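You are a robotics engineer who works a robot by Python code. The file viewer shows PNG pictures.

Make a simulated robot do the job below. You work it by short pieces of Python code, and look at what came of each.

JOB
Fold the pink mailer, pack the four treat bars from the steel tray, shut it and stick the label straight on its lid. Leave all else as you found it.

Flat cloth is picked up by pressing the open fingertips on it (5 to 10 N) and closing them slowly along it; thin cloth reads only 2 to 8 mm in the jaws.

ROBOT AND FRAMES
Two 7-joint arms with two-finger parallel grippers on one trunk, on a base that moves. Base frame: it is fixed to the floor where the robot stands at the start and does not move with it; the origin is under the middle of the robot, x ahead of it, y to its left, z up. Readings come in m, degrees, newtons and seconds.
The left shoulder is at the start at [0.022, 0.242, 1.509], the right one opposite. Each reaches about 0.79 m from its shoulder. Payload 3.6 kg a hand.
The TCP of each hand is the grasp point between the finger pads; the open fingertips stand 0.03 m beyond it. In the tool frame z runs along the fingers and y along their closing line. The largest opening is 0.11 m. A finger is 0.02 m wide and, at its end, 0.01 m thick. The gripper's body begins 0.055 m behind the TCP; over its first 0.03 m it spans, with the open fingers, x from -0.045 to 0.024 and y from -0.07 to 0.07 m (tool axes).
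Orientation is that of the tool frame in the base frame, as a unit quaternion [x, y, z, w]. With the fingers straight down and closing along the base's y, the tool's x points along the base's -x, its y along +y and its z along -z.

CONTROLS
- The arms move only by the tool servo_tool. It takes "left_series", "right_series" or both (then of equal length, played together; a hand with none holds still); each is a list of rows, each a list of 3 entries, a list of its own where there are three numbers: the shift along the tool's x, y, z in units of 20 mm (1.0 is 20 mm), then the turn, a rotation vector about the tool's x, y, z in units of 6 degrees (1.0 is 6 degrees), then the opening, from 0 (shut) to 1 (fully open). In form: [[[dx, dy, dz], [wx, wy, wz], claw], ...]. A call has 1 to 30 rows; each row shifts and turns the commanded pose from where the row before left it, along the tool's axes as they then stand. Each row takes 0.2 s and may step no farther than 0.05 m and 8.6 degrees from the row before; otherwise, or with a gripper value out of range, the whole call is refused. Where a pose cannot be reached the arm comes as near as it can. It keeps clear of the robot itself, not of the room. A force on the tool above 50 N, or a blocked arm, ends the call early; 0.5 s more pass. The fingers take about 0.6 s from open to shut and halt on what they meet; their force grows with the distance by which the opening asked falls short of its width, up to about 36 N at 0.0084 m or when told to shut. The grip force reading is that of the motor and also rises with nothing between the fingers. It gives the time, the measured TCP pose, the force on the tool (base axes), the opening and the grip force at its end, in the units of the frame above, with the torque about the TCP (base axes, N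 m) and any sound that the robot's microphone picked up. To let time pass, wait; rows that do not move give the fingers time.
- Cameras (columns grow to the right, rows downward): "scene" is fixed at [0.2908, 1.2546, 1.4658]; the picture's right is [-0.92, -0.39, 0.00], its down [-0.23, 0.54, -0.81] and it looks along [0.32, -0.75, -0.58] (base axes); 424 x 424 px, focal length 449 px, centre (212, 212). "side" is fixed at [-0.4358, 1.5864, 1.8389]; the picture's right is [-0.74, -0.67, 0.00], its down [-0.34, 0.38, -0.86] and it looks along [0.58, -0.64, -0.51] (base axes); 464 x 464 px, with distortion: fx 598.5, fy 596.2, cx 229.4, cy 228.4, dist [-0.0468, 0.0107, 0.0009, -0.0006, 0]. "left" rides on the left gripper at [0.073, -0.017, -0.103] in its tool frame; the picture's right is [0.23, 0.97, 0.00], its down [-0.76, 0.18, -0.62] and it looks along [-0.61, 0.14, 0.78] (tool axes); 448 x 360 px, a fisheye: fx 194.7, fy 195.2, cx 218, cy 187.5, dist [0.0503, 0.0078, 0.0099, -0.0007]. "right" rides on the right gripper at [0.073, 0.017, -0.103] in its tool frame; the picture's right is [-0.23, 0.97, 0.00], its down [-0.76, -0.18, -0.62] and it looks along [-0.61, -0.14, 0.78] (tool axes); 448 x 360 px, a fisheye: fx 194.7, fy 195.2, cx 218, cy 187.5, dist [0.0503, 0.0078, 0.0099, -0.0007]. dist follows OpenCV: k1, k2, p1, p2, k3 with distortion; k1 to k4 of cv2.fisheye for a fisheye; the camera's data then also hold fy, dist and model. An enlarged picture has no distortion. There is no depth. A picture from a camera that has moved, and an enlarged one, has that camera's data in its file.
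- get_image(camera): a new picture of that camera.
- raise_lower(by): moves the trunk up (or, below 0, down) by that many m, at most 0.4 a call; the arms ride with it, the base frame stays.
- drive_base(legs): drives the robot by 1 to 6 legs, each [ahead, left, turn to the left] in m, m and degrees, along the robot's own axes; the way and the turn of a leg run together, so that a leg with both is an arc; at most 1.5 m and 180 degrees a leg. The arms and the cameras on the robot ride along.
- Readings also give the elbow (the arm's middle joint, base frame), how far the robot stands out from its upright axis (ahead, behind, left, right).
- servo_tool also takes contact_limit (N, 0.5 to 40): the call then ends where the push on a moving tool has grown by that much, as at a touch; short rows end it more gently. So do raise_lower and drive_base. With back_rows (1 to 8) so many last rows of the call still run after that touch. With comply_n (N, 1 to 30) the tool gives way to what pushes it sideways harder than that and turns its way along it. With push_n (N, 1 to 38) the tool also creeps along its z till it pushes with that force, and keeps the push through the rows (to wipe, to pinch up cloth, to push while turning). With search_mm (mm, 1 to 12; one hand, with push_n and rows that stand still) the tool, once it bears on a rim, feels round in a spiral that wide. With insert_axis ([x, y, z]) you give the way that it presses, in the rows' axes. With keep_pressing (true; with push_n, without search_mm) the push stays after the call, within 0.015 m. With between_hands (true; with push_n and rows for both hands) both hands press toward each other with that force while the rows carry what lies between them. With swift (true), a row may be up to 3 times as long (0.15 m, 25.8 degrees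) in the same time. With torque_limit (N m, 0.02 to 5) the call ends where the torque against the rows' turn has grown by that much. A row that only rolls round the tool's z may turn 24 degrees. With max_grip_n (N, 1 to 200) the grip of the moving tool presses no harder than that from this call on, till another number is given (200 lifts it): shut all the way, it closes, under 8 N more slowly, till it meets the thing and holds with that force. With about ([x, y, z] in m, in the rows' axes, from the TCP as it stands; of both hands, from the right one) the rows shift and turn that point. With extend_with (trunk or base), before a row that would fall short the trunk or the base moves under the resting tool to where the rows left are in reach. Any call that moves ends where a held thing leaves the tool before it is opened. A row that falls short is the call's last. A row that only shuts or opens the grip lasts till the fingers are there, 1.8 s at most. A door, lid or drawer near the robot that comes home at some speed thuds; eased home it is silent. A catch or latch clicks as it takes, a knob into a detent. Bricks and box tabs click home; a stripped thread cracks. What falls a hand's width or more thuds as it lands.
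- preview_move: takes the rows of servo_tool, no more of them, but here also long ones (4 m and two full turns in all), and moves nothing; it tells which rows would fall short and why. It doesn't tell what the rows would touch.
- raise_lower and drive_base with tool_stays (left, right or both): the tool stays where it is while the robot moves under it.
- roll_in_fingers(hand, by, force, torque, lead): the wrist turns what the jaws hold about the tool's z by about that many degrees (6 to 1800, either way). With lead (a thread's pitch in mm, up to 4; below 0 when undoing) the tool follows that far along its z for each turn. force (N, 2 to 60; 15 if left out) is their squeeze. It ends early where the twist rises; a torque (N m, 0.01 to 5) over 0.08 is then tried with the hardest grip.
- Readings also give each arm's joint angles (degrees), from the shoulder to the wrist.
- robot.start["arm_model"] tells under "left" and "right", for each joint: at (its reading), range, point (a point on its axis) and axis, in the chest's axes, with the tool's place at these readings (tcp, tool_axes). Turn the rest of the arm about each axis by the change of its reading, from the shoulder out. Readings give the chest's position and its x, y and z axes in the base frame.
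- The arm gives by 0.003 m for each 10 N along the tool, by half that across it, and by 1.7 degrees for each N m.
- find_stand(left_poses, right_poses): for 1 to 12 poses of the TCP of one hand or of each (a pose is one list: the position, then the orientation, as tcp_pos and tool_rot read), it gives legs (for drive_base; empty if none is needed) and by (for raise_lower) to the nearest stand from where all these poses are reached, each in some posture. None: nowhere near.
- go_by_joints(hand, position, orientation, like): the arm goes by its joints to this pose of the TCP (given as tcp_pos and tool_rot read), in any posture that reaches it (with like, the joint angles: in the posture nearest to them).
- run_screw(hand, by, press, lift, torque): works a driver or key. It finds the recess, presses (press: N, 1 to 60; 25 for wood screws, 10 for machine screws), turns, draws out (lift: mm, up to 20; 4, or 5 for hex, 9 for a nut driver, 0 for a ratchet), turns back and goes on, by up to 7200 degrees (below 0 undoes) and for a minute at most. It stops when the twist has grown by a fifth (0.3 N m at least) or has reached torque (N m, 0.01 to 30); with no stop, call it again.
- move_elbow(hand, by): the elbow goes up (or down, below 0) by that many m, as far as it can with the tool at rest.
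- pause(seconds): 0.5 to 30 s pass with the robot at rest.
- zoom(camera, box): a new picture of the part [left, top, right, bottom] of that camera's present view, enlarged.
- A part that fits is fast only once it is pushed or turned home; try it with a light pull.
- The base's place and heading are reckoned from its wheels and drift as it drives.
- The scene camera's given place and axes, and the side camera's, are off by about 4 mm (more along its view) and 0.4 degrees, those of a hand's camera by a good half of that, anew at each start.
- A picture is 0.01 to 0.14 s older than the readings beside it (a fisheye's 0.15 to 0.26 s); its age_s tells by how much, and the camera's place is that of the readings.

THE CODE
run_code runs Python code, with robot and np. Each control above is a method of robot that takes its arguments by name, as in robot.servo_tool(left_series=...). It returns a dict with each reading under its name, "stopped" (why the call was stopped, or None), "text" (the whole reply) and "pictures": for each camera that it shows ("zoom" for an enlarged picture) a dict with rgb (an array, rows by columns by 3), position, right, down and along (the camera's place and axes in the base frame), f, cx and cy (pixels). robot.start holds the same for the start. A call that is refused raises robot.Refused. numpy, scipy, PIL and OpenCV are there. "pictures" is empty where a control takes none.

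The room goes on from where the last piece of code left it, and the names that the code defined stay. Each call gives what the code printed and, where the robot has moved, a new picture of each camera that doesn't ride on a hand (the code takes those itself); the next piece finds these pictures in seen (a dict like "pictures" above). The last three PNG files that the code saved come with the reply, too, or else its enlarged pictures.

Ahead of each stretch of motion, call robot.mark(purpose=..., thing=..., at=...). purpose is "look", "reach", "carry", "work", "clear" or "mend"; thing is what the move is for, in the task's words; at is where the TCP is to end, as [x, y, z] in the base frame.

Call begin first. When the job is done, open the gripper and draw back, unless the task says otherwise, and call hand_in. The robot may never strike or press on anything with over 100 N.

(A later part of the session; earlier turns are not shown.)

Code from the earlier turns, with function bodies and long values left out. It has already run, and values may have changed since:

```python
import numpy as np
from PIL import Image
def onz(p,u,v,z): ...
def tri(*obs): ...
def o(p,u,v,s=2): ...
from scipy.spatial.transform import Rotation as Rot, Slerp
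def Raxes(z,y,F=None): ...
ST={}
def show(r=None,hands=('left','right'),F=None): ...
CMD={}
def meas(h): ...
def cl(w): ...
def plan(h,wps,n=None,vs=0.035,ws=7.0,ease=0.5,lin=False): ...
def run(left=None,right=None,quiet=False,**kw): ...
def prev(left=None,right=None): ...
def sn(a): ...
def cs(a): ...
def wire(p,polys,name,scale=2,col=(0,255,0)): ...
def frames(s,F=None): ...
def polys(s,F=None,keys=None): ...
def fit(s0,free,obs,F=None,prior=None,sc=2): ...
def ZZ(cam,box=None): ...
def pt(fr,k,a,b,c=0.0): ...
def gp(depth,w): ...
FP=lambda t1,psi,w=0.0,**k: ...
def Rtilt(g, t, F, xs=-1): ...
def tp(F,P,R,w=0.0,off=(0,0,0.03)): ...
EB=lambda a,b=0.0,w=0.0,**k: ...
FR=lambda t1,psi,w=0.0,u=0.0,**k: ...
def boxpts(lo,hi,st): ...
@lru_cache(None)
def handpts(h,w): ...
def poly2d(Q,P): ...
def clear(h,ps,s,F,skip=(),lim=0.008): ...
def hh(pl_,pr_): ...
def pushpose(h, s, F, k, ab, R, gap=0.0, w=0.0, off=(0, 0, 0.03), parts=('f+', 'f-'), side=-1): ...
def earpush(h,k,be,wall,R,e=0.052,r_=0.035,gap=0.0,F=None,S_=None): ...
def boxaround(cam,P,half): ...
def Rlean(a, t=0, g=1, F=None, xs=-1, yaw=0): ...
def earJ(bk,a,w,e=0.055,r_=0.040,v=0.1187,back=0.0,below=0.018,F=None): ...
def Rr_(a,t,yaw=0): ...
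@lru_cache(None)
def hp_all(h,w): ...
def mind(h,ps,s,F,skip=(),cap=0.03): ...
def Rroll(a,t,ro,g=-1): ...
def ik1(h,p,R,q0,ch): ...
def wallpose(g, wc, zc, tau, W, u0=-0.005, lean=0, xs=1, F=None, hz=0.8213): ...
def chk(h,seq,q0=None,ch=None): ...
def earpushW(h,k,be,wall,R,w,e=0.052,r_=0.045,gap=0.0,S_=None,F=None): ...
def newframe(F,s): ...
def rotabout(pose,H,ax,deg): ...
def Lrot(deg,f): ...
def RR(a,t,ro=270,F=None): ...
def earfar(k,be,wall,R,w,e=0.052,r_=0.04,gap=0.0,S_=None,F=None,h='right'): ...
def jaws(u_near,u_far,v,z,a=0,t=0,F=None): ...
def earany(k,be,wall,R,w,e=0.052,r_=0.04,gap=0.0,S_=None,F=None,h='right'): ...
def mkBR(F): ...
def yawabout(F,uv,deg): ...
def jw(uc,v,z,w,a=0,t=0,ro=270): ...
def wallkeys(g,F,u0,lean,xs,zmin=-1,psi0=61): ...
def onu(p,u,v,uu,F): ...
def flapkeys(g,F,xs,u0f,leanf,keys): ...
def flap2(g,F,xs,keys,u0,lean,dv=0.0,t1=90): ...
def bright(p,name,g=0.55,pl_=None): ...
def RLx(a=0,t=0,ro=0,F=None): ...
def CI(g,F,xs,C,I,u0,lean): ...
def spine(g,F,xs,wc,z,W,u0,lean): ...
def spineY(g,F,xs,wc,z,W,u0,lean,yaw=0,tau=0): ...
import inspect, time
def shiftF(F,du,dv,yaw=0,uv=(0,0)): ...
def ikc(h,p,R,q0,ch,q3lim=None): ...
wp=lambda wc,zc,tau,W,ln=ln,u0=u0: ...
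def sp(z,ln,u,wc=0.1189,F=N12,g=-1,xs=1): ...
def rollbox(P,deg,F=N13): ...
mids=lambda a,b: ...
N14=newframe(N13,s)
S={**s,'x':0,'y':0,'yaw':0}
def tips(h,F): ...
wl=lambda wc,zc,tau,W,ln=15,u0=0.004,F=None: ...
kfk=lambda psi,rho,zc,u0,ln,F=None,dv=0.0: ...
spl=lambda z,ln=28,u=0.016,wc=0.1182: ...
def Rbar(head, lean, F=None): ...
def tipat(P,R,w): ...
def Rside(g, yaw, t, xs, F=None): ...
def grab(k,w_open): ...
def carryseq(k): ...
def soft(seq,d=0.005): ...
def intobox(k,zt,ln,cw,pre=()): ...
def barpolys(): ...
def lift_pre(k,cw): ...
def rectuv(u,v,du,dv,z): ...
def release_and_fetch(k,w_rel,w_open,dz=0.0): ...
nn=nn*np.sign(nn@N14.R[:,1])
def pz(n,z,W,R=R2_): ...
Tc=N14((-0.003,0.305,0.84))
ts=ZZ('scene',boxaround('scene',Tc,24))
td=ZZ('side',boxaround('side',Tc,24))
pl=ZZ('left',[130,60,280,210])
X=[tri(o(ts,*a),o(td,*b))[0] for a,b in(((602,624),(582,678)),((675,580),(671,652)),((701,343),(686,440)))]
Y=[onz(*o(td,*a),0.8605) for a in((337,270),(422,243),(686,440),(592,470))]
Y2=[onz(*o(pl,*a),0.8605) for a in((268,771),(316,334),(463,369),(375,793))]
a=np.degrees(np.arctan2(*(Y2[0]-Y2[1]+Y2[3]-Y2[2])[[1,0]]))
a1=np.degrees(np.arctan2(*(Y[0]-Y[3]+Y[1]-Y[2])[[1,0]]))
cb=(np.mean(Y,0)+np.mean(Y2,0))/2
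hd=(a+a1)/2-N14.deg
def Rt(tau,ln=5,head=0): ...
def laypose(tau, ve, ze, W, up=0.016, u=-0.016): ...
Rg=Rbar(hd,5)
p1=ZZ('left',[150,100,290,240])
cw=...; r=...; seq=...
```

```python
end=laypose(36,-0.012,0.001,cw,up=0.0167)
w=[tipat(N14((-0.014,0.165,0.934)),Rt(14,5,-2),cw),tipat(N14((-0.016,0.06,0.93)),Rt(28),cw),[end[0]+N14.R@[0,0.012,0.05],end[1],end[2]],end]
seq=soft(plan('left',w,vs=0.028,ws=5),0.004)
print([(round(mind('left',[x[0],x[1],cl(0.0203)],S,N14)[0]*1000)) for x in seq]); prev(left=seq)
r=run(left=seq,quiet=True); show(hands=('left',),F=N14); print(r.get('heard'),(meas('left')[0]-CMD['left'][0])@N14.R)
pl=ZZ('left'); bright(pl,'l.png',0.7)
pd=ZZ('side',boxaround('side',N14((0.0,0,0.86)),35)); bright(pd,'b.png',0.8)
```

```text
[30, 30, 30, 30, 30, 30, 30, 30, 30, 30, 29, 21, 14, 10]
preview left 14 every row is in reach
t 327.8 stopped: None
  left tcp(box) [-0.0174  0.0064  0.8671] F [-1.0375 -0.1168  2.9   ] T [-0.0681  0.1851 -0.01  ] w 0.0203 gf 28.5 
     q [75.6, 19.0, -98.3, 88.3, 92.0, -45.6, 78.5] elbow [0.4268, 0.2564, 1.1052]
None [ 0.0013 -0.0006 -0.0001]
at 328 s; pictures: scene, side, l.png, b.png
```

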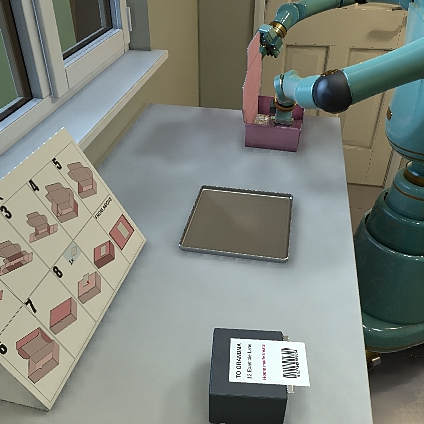

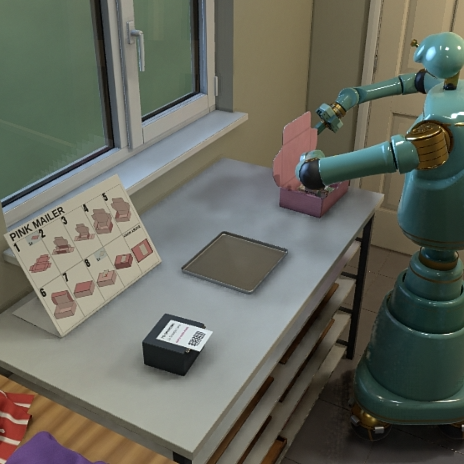

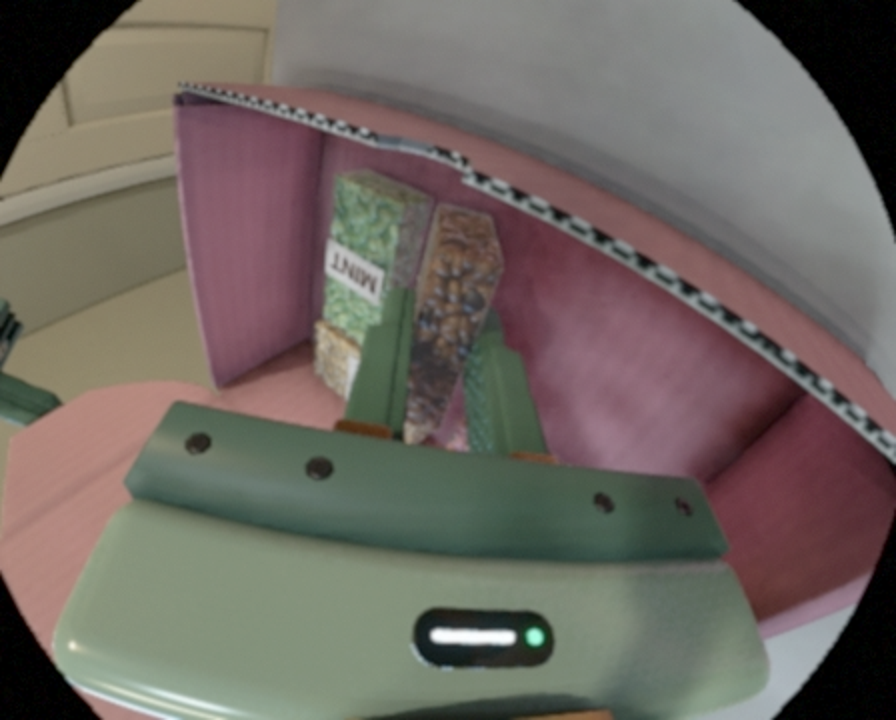

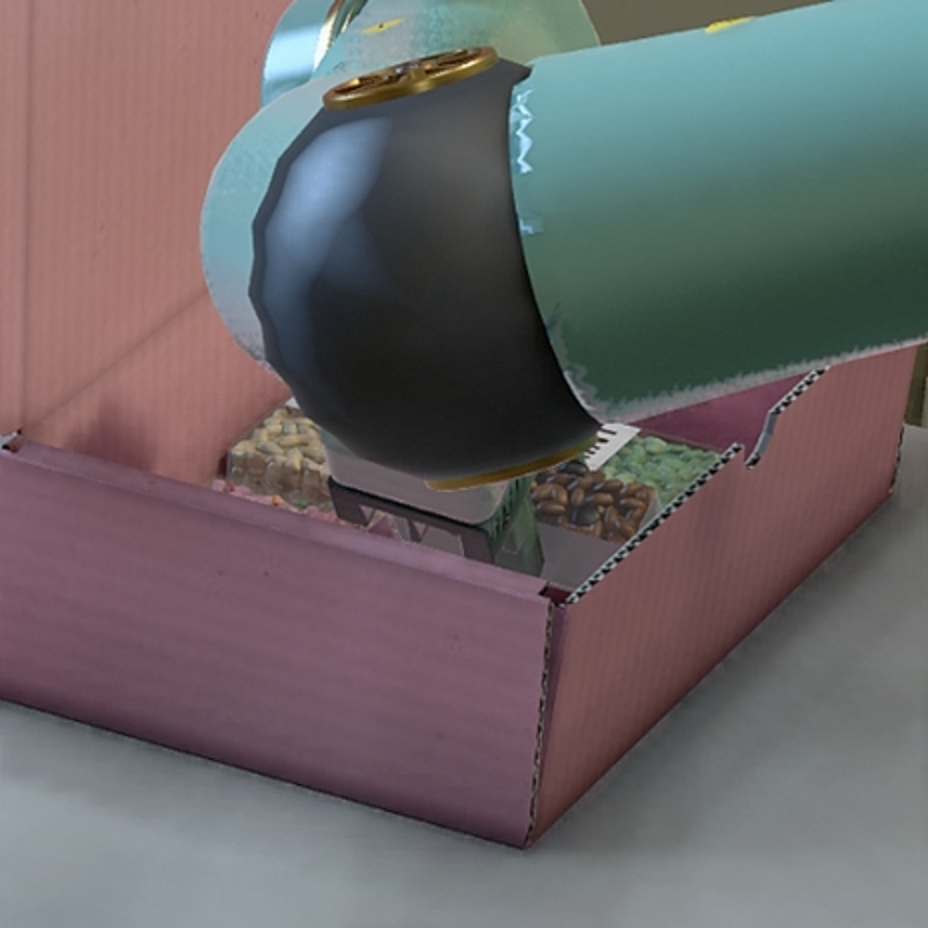

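```python
p,R,_=CMD['left']; L1=[p+[0,0,0.0008],R,cl(0.027)]; ax=-R.as_matrix()[:,2]
save=CMD['left']; CMD['left']=L1
Rp=Rside(1,35,40,-1); sl_=Slerp([0,1],Rot.concatenate([R,Rp])); parkL=tipat(N14((0.116,0.184,0.975)),Rp,0.0)
a=[[p+ax*0.008+N14.R@[0,0.003,0],R,cl(0.027)],[p+ax*0.017+N14.R@[0,0.005,0],R,cl(0.027)],[p+ax*0.028+N14.R@[0,0.005,0],R,cl(0.027)]]
CMD['left']=a[-1]
w=[[p+ax*0.07+[0,0,0.005],R,cl(0.025)],tipat(N14((-0.012,0.11,0.935)),sl_(0.25),0.012),tipat(N14((0.025,0.205,0.96)),sl_(0.7),0.0),tipat(N14((0.085,0.214,0.972)),sl_(0.95),0.0),parkL]
seq=[[p,R,cl(0.027)]]+a+plan('left',w,vs=0.028,ws=6); CMD['left']=save
print(len(seq),[(round(mind('left',x,S,N14)[0]*1000)) for x in seq]); prev(left=seq); print(chk('left',seq[::3]))
```

```text
19 [8, 11, 9, 10, 22, 30, 30, 30, 29, 30, 30, 30, 30, 30, 30, 30, 25, 20, 19]
preview left 19 every row is in reach
[([76, 19, -99, 89, 91, -46, 79], 0.0, 42), ([78, 24, -98, 94, 93, -47, 80], 0.0, 47), ([83, 30, -97, 102, 96, -50, 83], 0.0, 42), ([84, 43, -95, 109, 98, -48, 81], 0.0, 35), ([82, 56, -91, 109, 105, -43, 75], 0.0, 35), ([82, 54, -88, 99, 108, -40, 75], 0.0, 45), ([83, 46, -89, 92, 106, -38, 79], 0.0, 52)]
at 328 s; pictures: scene, side
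```

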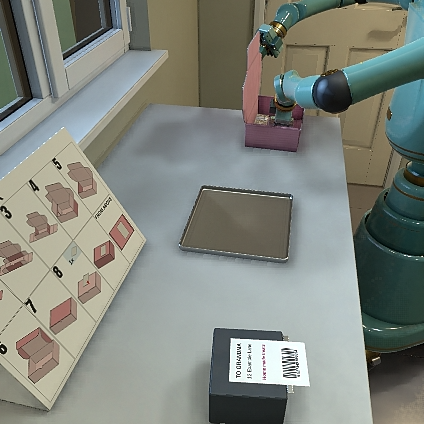

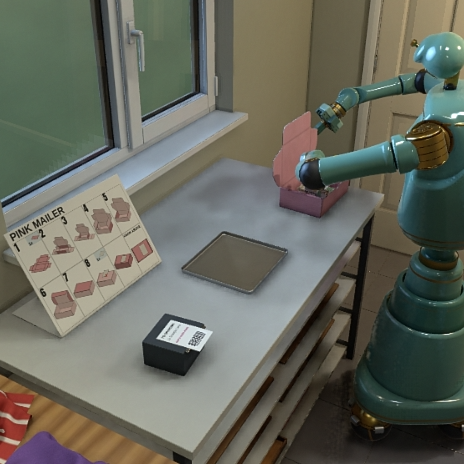

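```python
robot.mark(purpose='clear',thing='chips treat bar',at=[float(x) for x in seq[6][0]])
r=run(left=seq[:7],quiet=True); show(hands=('left',),F=N14); print(r.get('heard'))
pl=ZZ('left'); bright(pl,'l.png',0.7)
```

```text
t 330.1 stopped: None
  left tcp(box) [-0.0251  0.0545  0.9311] F [-0.7066  0.0265 -0.1   ] T [ 0.0376 -0.017   0.    ] w 0.0241 gf 0.0 
     q [83.8, 29.7, -98.0, 101.7, 97.0, -49.6, 82.6] elbow [0.4085, 0.3077, 1.1513]
None
at 330 s; pictures: scene, side, l.png
```

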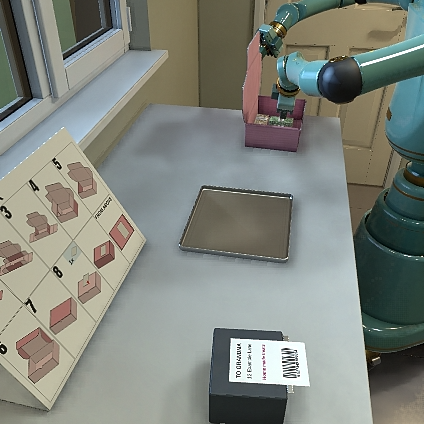

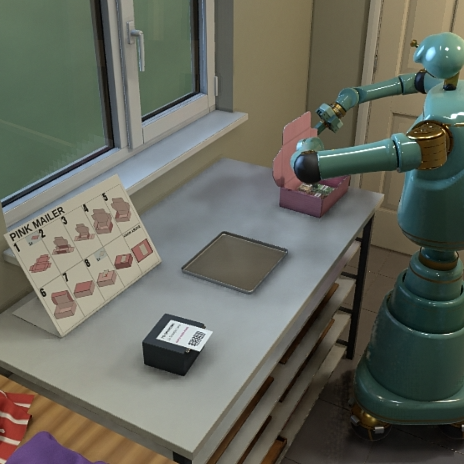

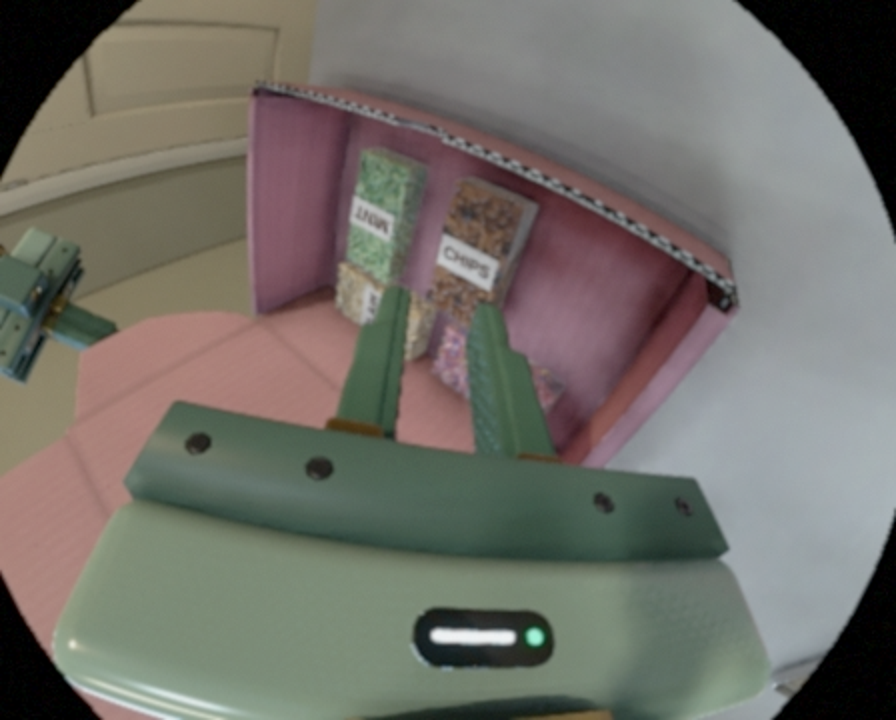

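```python
robot.mark(purpose='reach',thing='lid dust flaps of the pink mailer',at=[float(x) for x in seq[-1][0]])
r=run(left=seq[7:],quiet=True); show(F=N14); print(r.get('heard'))
for h in('left','right'): print((meas(h)[0]-CMD[h][0])@N14.R)
pd=ZZ('side',boxaround('side',N14((0.02,0,0.95)),62)); wire(pd,polys(S,N14,['base','F','Bk','lid','dL','dR','tuck']),'b.png')
ps=ZZ('scene',boxaround('scene',N14((0.03,0,0.95)),68)); wire(ps,polys(S,N14,['base','F','Bk','lid','dL','dR','tuck']),'a.png')
pl=ZZ('left'); pr=ZZ('right'); bright(pl,'l.png',0.7,polys(S,N14,['base','F','Bk','lid','dL','dR','tuck'])); bright(pr,'r.png',0.7,polys(S,N14,['base','F','Bk','lid','dL','dR','tuck']))
im=Image.new('RGB',(896,1440)); im.paste(Image.open('l.png'),(0,0)); im.paste(Image.open('r.png'),(0,720)); im.save('lr.png'); Image.open('a.png').save('a2.png'); Image.open('b.png').save('b2.png')
```

```text
t 333.0 stopped: None
  left tcp(box) [0.1019 0.2005 0.9966] F [-0.3217 -0.6531 -0.6   ] T [-0.0277  0.0152  0.03  ] w 0.0 gf 28.0 
     q [84.2, 46.3, -90.0, 92.2, 106.3, -38.0, 79.3] elbow [0.3471, 0.3736, 1.1654]
  right tcp(box) [ 0.1018 -0.2001  0.9955] F [-0.5455 -0.206   0.5   ] T [ 0.0224 -0.0447  0.02  ] w 0.0 gf 28.1 
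     q [87.7, 62.2, -96.0, 93.8, -74.7, 36.6, 41.2] elbow [0.4982, -0.567, 1.1897]
None
[-0.0009 -0.0023  0.0023]
[ 0.0001 -0.0025 -0.0004]
at 333 s; pictures: scene, side, lr.png, a2.png, b2.png
```

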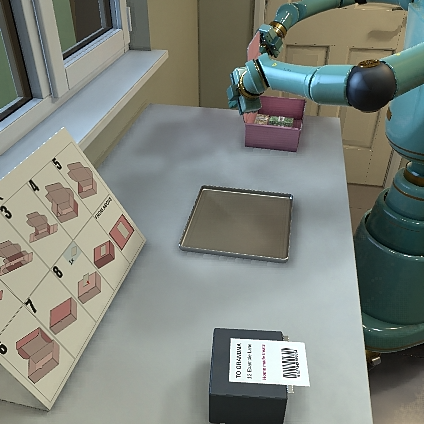

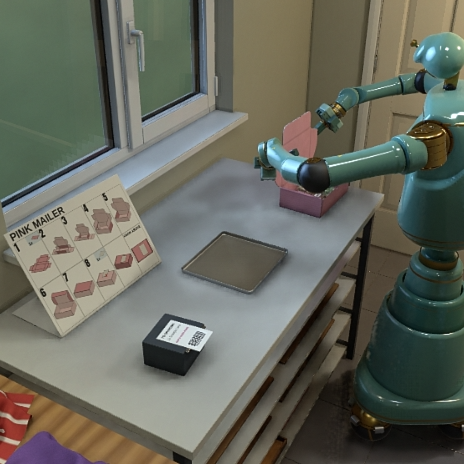

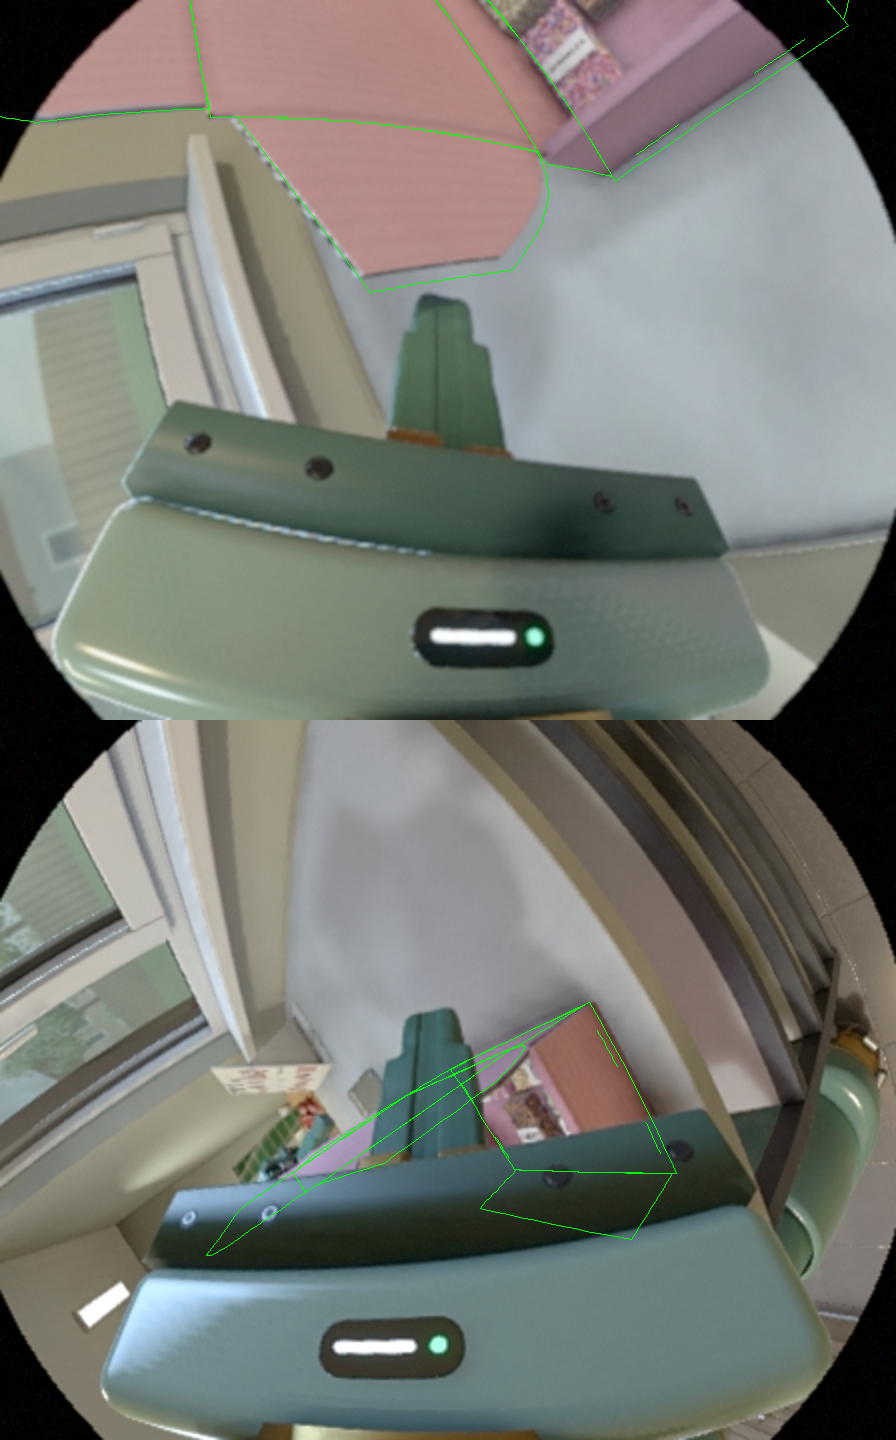

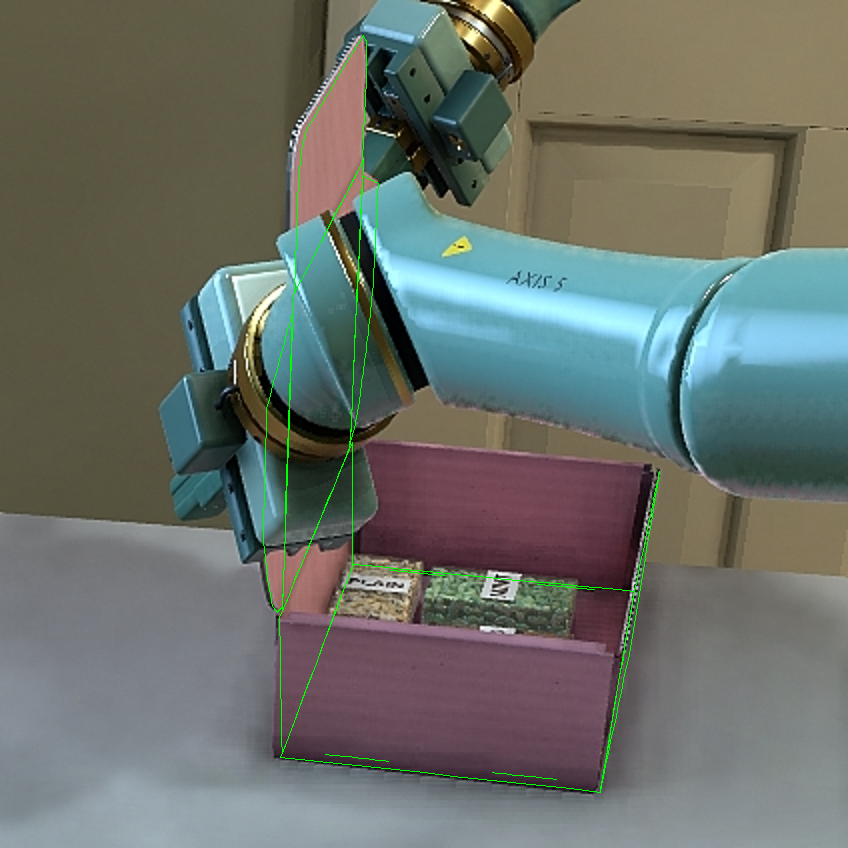

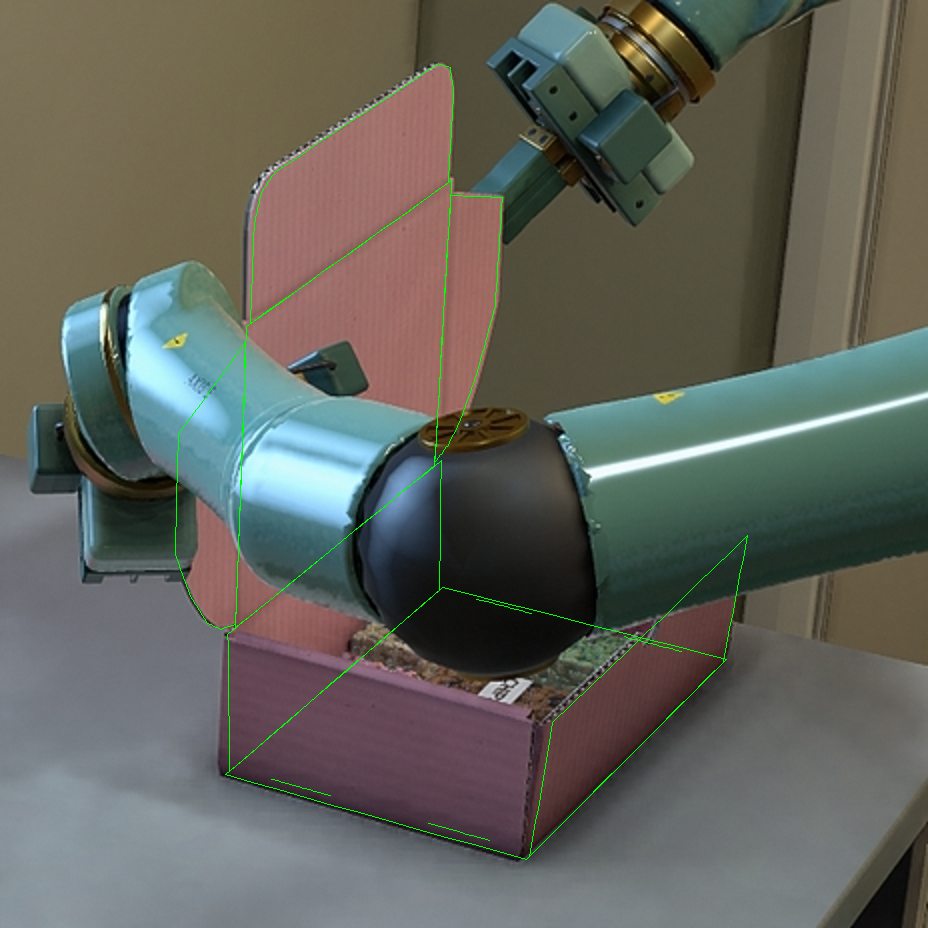

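```python
time.sleep(0.5)
pl=ZZ('left'); print(pl.get('age_s'))
obs=[(pd,'dR',(0.0655,0.126),(503,196)),(pd,'dR',(0.0655,0.066),(499,301)),(pd,'lid',(0.156,-0.112),(452,180)),(pd,'lid',(0.156,0.112),(245,322)),
(pd,'base',(-0.08,0.124),(525,858)),(pd,'base',(0.08,0.124),(222,772)),(pd,'F',(0.073,-0.12),(544,722)),(pd,'F',(0.073,0.12),(745,537)),
(ps,'base',(-0.08,0.124),(597,791)),(ps,'base',(0.08,0.124),(275,755)),(ps,'F',(0.073,-0.12),(619,654)),(ps,'F',(0.073,0.12),(656,468)),(ps,'dR',(0.0655,0.126),(379,182)),
(pl,'dL',(0.0655,-0.126),(361,274)),(pl,'dL',(0.0655,-0.066),(502,257)),(pl,'dL',(0,-0.148),(236,117)),(pl,'lid',(0.156,0.112),(208,115)),(pl,'base',(0.08,0.124),(614,175)),(pr,'base',(0.08,-0.124),(590,283))]
s=fit(S,['x','y','yaw','F','Bk','lid','dL','dR'],obs,N14,prior={'dL':4,'dR':4})
N15=newframe(N14,s); S={**s,'x':0,'y':0,'yaw':0}
fr=frames(S,N15)
for k,ab in(('Bk',(0.074,0)),('lid',(0.156,0)),('dL',(0.0655,-0.085)),('dR',(0.0655,0.085)),('F',(0.073,0))): print(k,(N15.inv(pt(fr,k,*ab))-[0,0,0.8213]).round(4))
bright(pl,'l.png',0.7,polys(S,N15,['base','F','Bk','lid','dL','dR','tuck']))
```

```text
0.222
{'x': -0.0001, 'y': -0.0018, 'yaw': -0.7, 'F': 88.3, 'Bk': 86.7, 'lid': 1.8, 'dL': 1.7, 'dR': -1.0}
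res mm [0.8 1.7 1.3 0.5 0.5 1.8 1.5 1.7 0.3 1.9 1.3 0.9 0.4 2.8 3.5 0.8 0.6 3.2 2.1]
Bk [0.0833 0.     0.0731]
lid [0.0873 0.     0.2273]
dL [0.0836 0.1755 0.1571]
dR [ 0.0866 -0.1755  0.1571]
F [-0.0813 -0.      0.0722]
at 333 s; pictures: l.png
```

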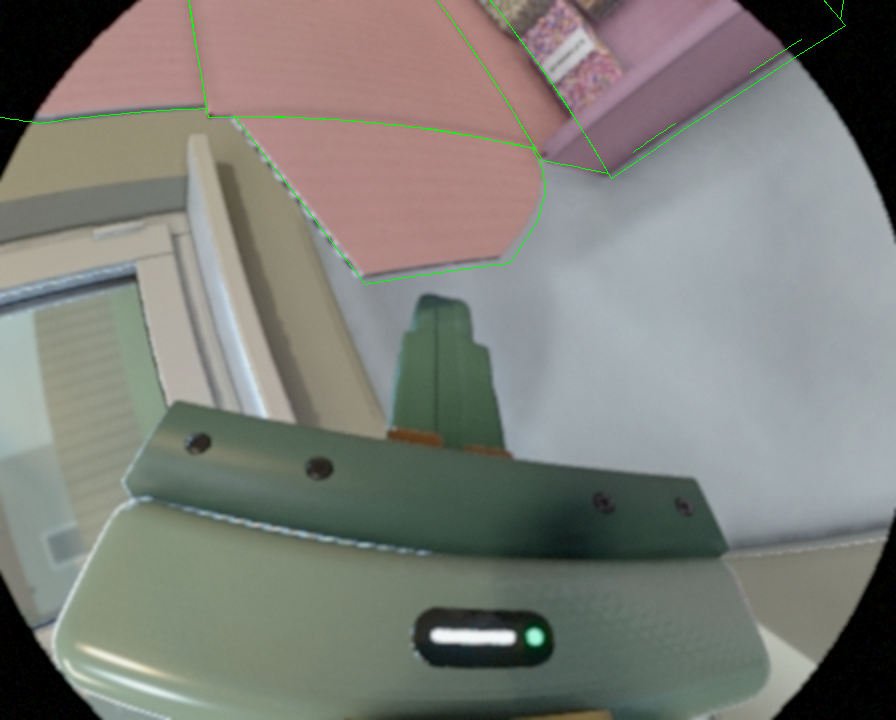

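```python
def dpose(g,Cu,Cw,Cz,F=None,yaw=35,t=40):
    F=F or N15; xs=-g; R=Rside(g,yaw,t,xs,F); M_=F.R.T@R.as_matrix()
    ox=0.01*np.sign(-M_[0,0]); oy=0.01*np.sign(M_[2,1])
    return tp(F,(Cu,g*Cw,0.8213+Cz),R,0.0,off=(ox,oy,0.03))
tt=np.array([sn(35),-cs(35)]); mm=np.array([-cs(35),-sn(35)]); H=np.array([0.0853,0.1107])
def Cof(phi,l=None,d=None,gap=0.0):
    e=np.array([-sn(phi),cs(phi)]); nrm=np.array([cs(phi),sn(phi)])
    return H+0.0648*e+l*tt+0.0012*nrm-gap*mm if l is not None else H+d*e+0.0012*nrm
Cs=[Cof(0,0.009,gap=0.009),Cof(0,0.009,gap=0.002),Cof(5,0.0095),Cof(12,0.012),Cof(20,0.015),Cof(28,0.0175),Cof(37,d=0.046)]+[Cof(p_,d=d_) for p_,d_ in((47,0.0455),(58,0.045),(69,0.045),(80,0.045),(90,0.045),(97,0.045),(100,0.045))]
phis=[0,0,5,12,20,28,37,47,58,69,80,90,97,100]
sl=[dpose(1,c[0],c[1],0.162) for c in Cs]; sr=[dpose(-1,c[0],c[1],0.162) for c in Cs]
print(np.round(Cs,4).tolist()); print([round(np.linalg.norm(CMD[h][0]-s_[0][0]),4) for h,s_ in(('left',sl),('right',sr))])
for i in(0,2,4,6,9,13):
    St={**S,'dL':phis[i],'dR':phis[i]}; print(phis[i],clear('left',sl[i],St,N15,lim=0.012),clear('right',sr[i],St,N15,lim=0.012),hh(sl[i],sr[i]))
prev(left=sl,right=sr); print(chk('left',sl[::4]),chk('right',sr[::4]))
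```

```text
[[0.099, 0.1733], [0.0933, 0.1693], [0.0863, 0.1676], [0.0799, 0.1645], [0.0729, 0.1597], [0.066, 0.1541], [0.0586, 0.1482], [0.0528, 0.1426], [0.0478, 0.1356], [0.0437, 0.1279], [0.0412, 0.1197], [0.0403, 0.1119], [0.0405, 0.1064], [0.0408, 0.1041]]
[np.float64(0.0106), np.float64(0.0162)]
0 [('f+', 'dL', 8.8), ('f-', 'dL', 8.6)] [('f+', 'dR', 8.8), ('f-', 'dR', 8.6)] 0.347
5 [('f+', 'dL', 0.0), ('f-', 'dL', 0.0)] [('f+', 'dR', 0.0), ('f-', 'dR', 0.0)] 0.335
20 [('f+', 'dL', 0.0), ('f-', 'dL', 0.0)] [('f+', 'dR', 0.0), ('f-', 'dR', 0.0)] 0.319
37 [('f+', 'dL', 0.1), ('f-', 'dL', 0.0)] [('f+', 'dR', 0.1), ('f-', 'dR', 0.0)] 0.296
69 [('f+', 'dL', 3.5), ('f-', 'dL', 0.0)] [('f+', 'dR', 3.5), ('f-', 'dR', 0.0)] 0.256
100 [('f+', 'dL', 5.8), ('f-', 'dL', 0.0)] [('f+', 'dR', 5.8), ('f-', 'dR', 0.0)] 0.208
preview left 14 every row is in reach
preview right 14 every row is in reach
[([84, 47, -90, 94, 105, -37, 80], 0.0, 50), ([84, 49, -92, 102, 96, -36, 90], 0.0, 42), ([83, 49, -91, 108, 84, -37, 103], 0.0, 36), ([82, 45, -91, 110, 77, -39, 113], 0.0, 34)] [([88, 65, -97, 97, -76, 35, 43], 0.0, 47), ([89, 67, -99, 105, -83, 32, 53], 0.0, 39), ([90, 68, -101, 112, -96, 30, 68], 0.0, 32), ([89, 65, -100, 115, -108, 30, 82], 0.0, 29)]
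at 333 s; pictures: scene, side
```

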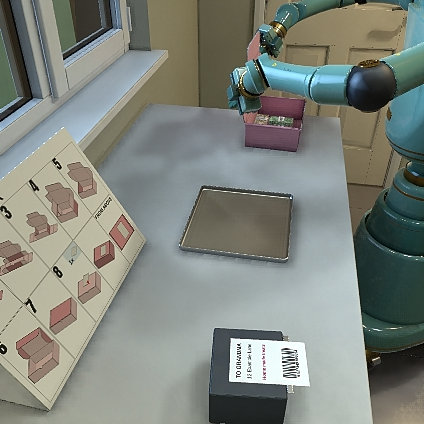

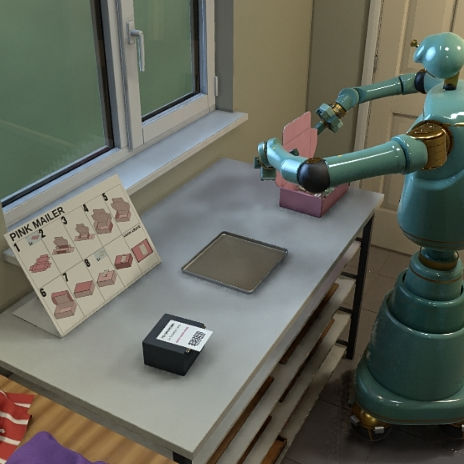

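```python
sl=[dpose(1,c[0]-0.001,c[1]+0.001,0.161) for c in Cs]; sr=[dpose(-1,c[0]+0.0005,c[1]-0.0015,0.162) for c in Cs]
robot.mark(purpose='work',thing='lid dust flaps of the pink mailer',at=[float(x) for x in sl[-1][0]])
r=run(left=sl[:8],right=sr[:8],quiet=True); show(F=N15); print(r.get('heard'))
for h in('left','right'): print((meas(h)[0]-CMD[h][0])@N15.R)
S.update(dL=47,dR=47); KS=['base','F','Bk','lid','dL','dR','tuck']
def four(S_,F,c=(0.02,0,0.94),hs=62,ks=KS):
    global pd,ps,pl,pr
    pd=ZZ('side',boxaround('side',F(c),hs)); ps=ZZ('scene',boxaround('scene',F(c),int(hs*1.1))); pl=ZZ('left'); pr=ZZ('right'); P_=polys(S_,F,ks)
    bright(pl,'l_.png',0.7,P_); bright(pr,'r_.png',0.7,P_)
    im=Image.new('RGB',(896,1440)); im.paste(Image.open('l_.png'),(0,0)); im.paste(Image.open('r_.png'),(0,720)); im.save('lr.png'); wire(ps,P_,'a.png'); wire(pd,P_,'b.png')
four(S,N15)
```

```text
t 335.6 stopped: None
  left tcp(box) [0.0436 0.1722 0.9952] F [ 1.2483 -0.4144 -0.5   ] T [-0.0262  0.0247 -0.02  ] w 0.0 gf 27.6 
     q [86.2, 49.4, -94.9, 107.2, 86.6, -34.4, 100.6] elbow [0.3329, 0.3842, 1.1722]
  right tcp(box) [ 0.0459 -0.174   0.9929] F [ 0.3944 -0.0668  0.    ] T [0.0017 0.0099 0.    ] w 0.0 gf 27.9 
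     q [89.8, 68.4, -100.7, 110.3, -90.5, 29.6, 62.9] elbow [0.4713, -0.5891, 1.1929]
None
[ 0.0005 -0.0013  0.0013]
[ 0.0013 -0.0031 -0.002 ]
at 336 s; pictures: scene, side, lr.png, a.png, b.png
```

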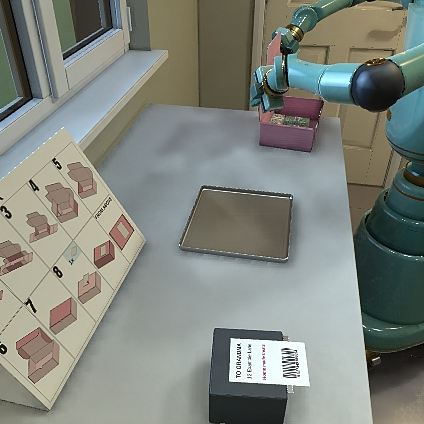

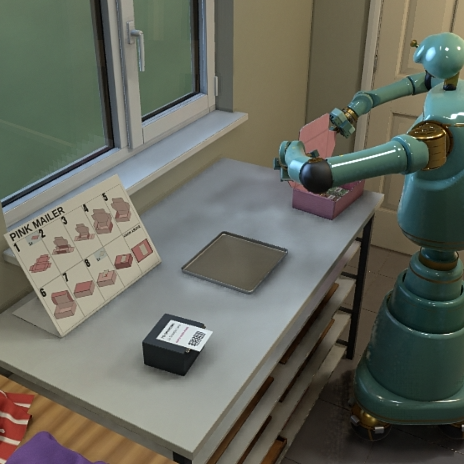

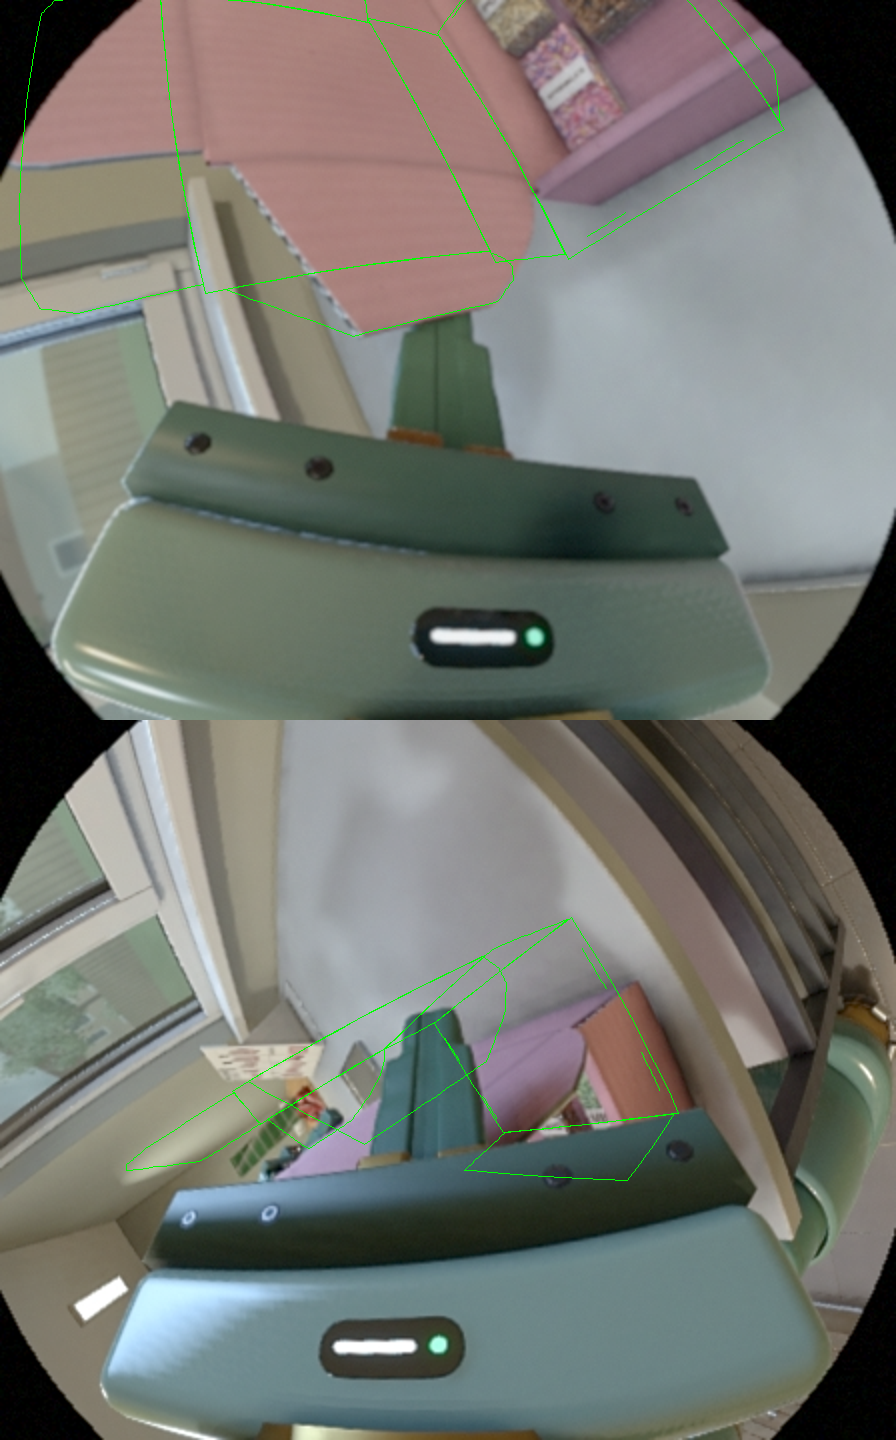

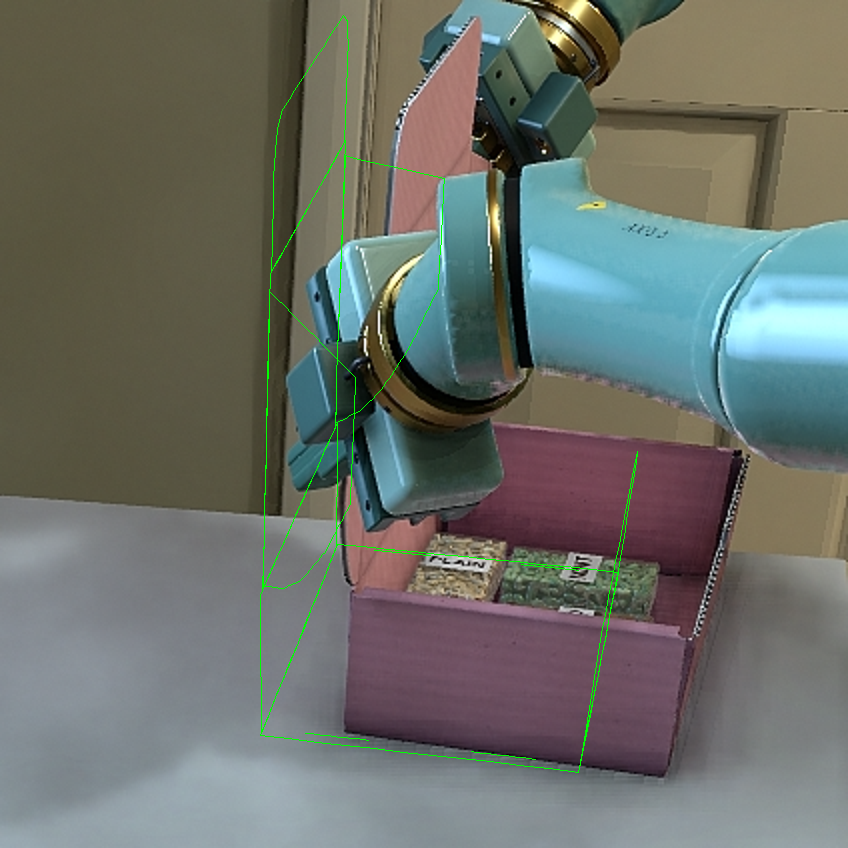

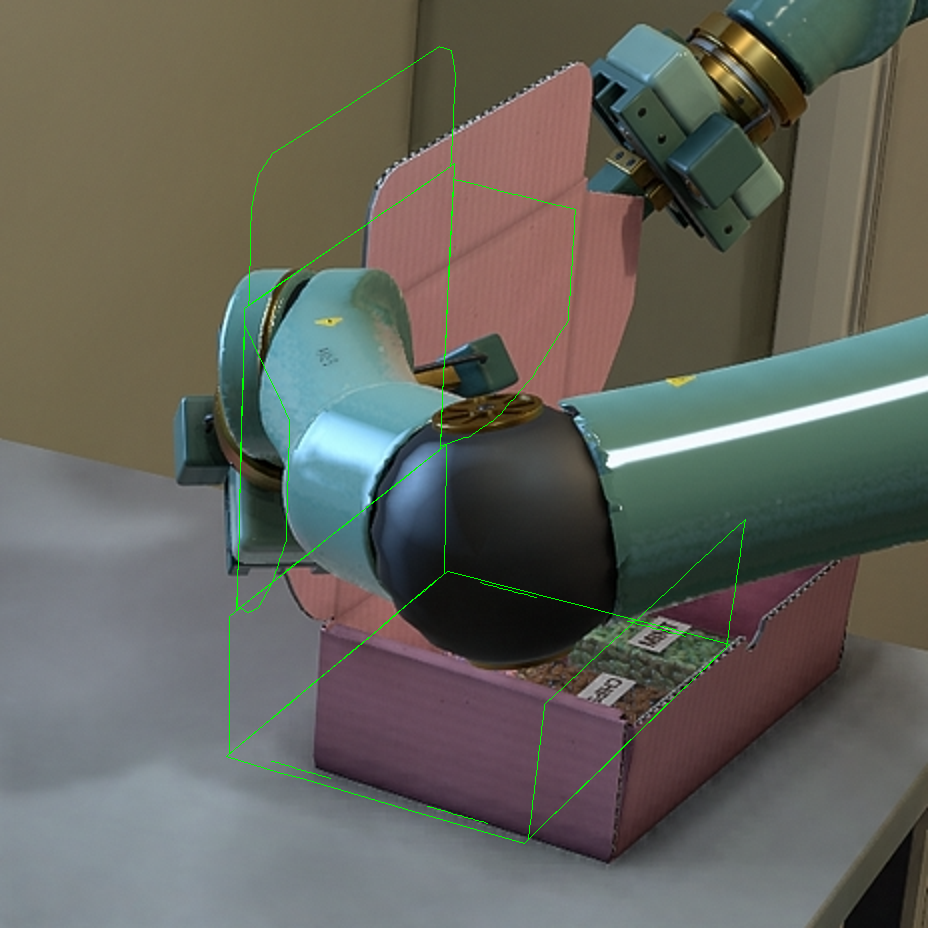

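```python
obs=[(pd,'dR',(0.0655,0.126),(641,198)),(pd,'dR',(0.0655,0.066),(633,311)),(pd,'lid',(0.156,-0.112),(586,179)),(pd,'dR',(0,0.148),(586,192)),
(pd,'base',(-0.08,0.124),(609,860)),(pd,'base',(0.08,0.124),(316,766)),(pd,'F',(0.073,-0.12),(636,723)),(pd,'base',(-0.08,-0.124),(839,668)),
(ps,'base',(-0.08,0.124),(665,775)),(ps,'base',(0.08,0.124),(345,729)),(ps,'F',(0.073,-0.12),(692,638)),(ps,'F',(0.073,0.12),(747,455)),
(pl,'dL',(0.0655,-0.126),(356,333)),(pl,'dL',(0.0655,-0.066),(496,304)),(pl,'dL',(0,-0.148),(230,166)),(pl,'lid',(0.156,0.112),(205,163)),(pl,'base',(0.08,0.124),(598,204)),(pr,'base',(0.08,-0.124),(640,263))]
s=fit({**S,'x':-0.045,'dL':5,'dR':5},['x','y','yaw','F','Bk','lid','dL','dR'],obs,N15,prior={'x':0.1})
N16=newframe(N15,s); S={**s,'x':0,'y':0,'yaw':0}
fr=frames(S,N16)
for k,ab in(('Bk',(0.074,0)),('lid',(0.156,0)),('dL',(0.0655,-0.085)),('dR',(0.0655,0.085)),('F',(0.073,0))): print(k,(N16.inv(pt(fr,k,*ab))-[0,0,0.8213]).round(4))
four(S,N16); show(F=N16); print(N16.deg,N16.c)
```

```text
{'x': -0.0495, 'y': -0.013, 'yaw': -4.3, 'F': 87.0, 'Bk': 83.4, 'lid': 8.7, 'dL': 7.3, 'dR': 2.5}
res mm [2.8 3.2 0.9 0.6 0.6 2.3 1.1 2.1 1.4 1.1 1.1 2.2 1.7 0.6 0.5 1.  1.7 1.8]
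Bk [0.0876 0.     0.0727]
lid [0.0819 0.     0.2269]
dL [0.0762 0.175  0.1564]
dR [ 0.0817 -0.1755  0.1566]
F [-0.0829 -0.      0.0721]
t 335.6 stopped: None
  left tcp(box) [0.079  0.1917 0.9952] F [ 1.2759 -0.3194 -0.5   ] T [-0.028   0.0227 -0.02  ] w 0.0 gf 27.6 
     q [86.2, 49.4, -94.9, 107.2, 86.6, -34.4, 100.6] elbow [0.3329, 0.3842, 1.1722]
  right tcp(box) [ 0.1073 -0.1533  0.9929] F [ 0.3983 -0.037   0.    ] T [0.0009 0.01   0.    ] w 0.0 gf 27.9 
     q [89.8, 68.4, -100.7, 110.3, -90.5, 29.6, 62.9] elbow [0.4713, -0.5891, 1.1929]
5.306469355746693 [ 0.5927 -0.1031  0.    ]
at 336 s; pictures: lr.png, a.png, b.png
```

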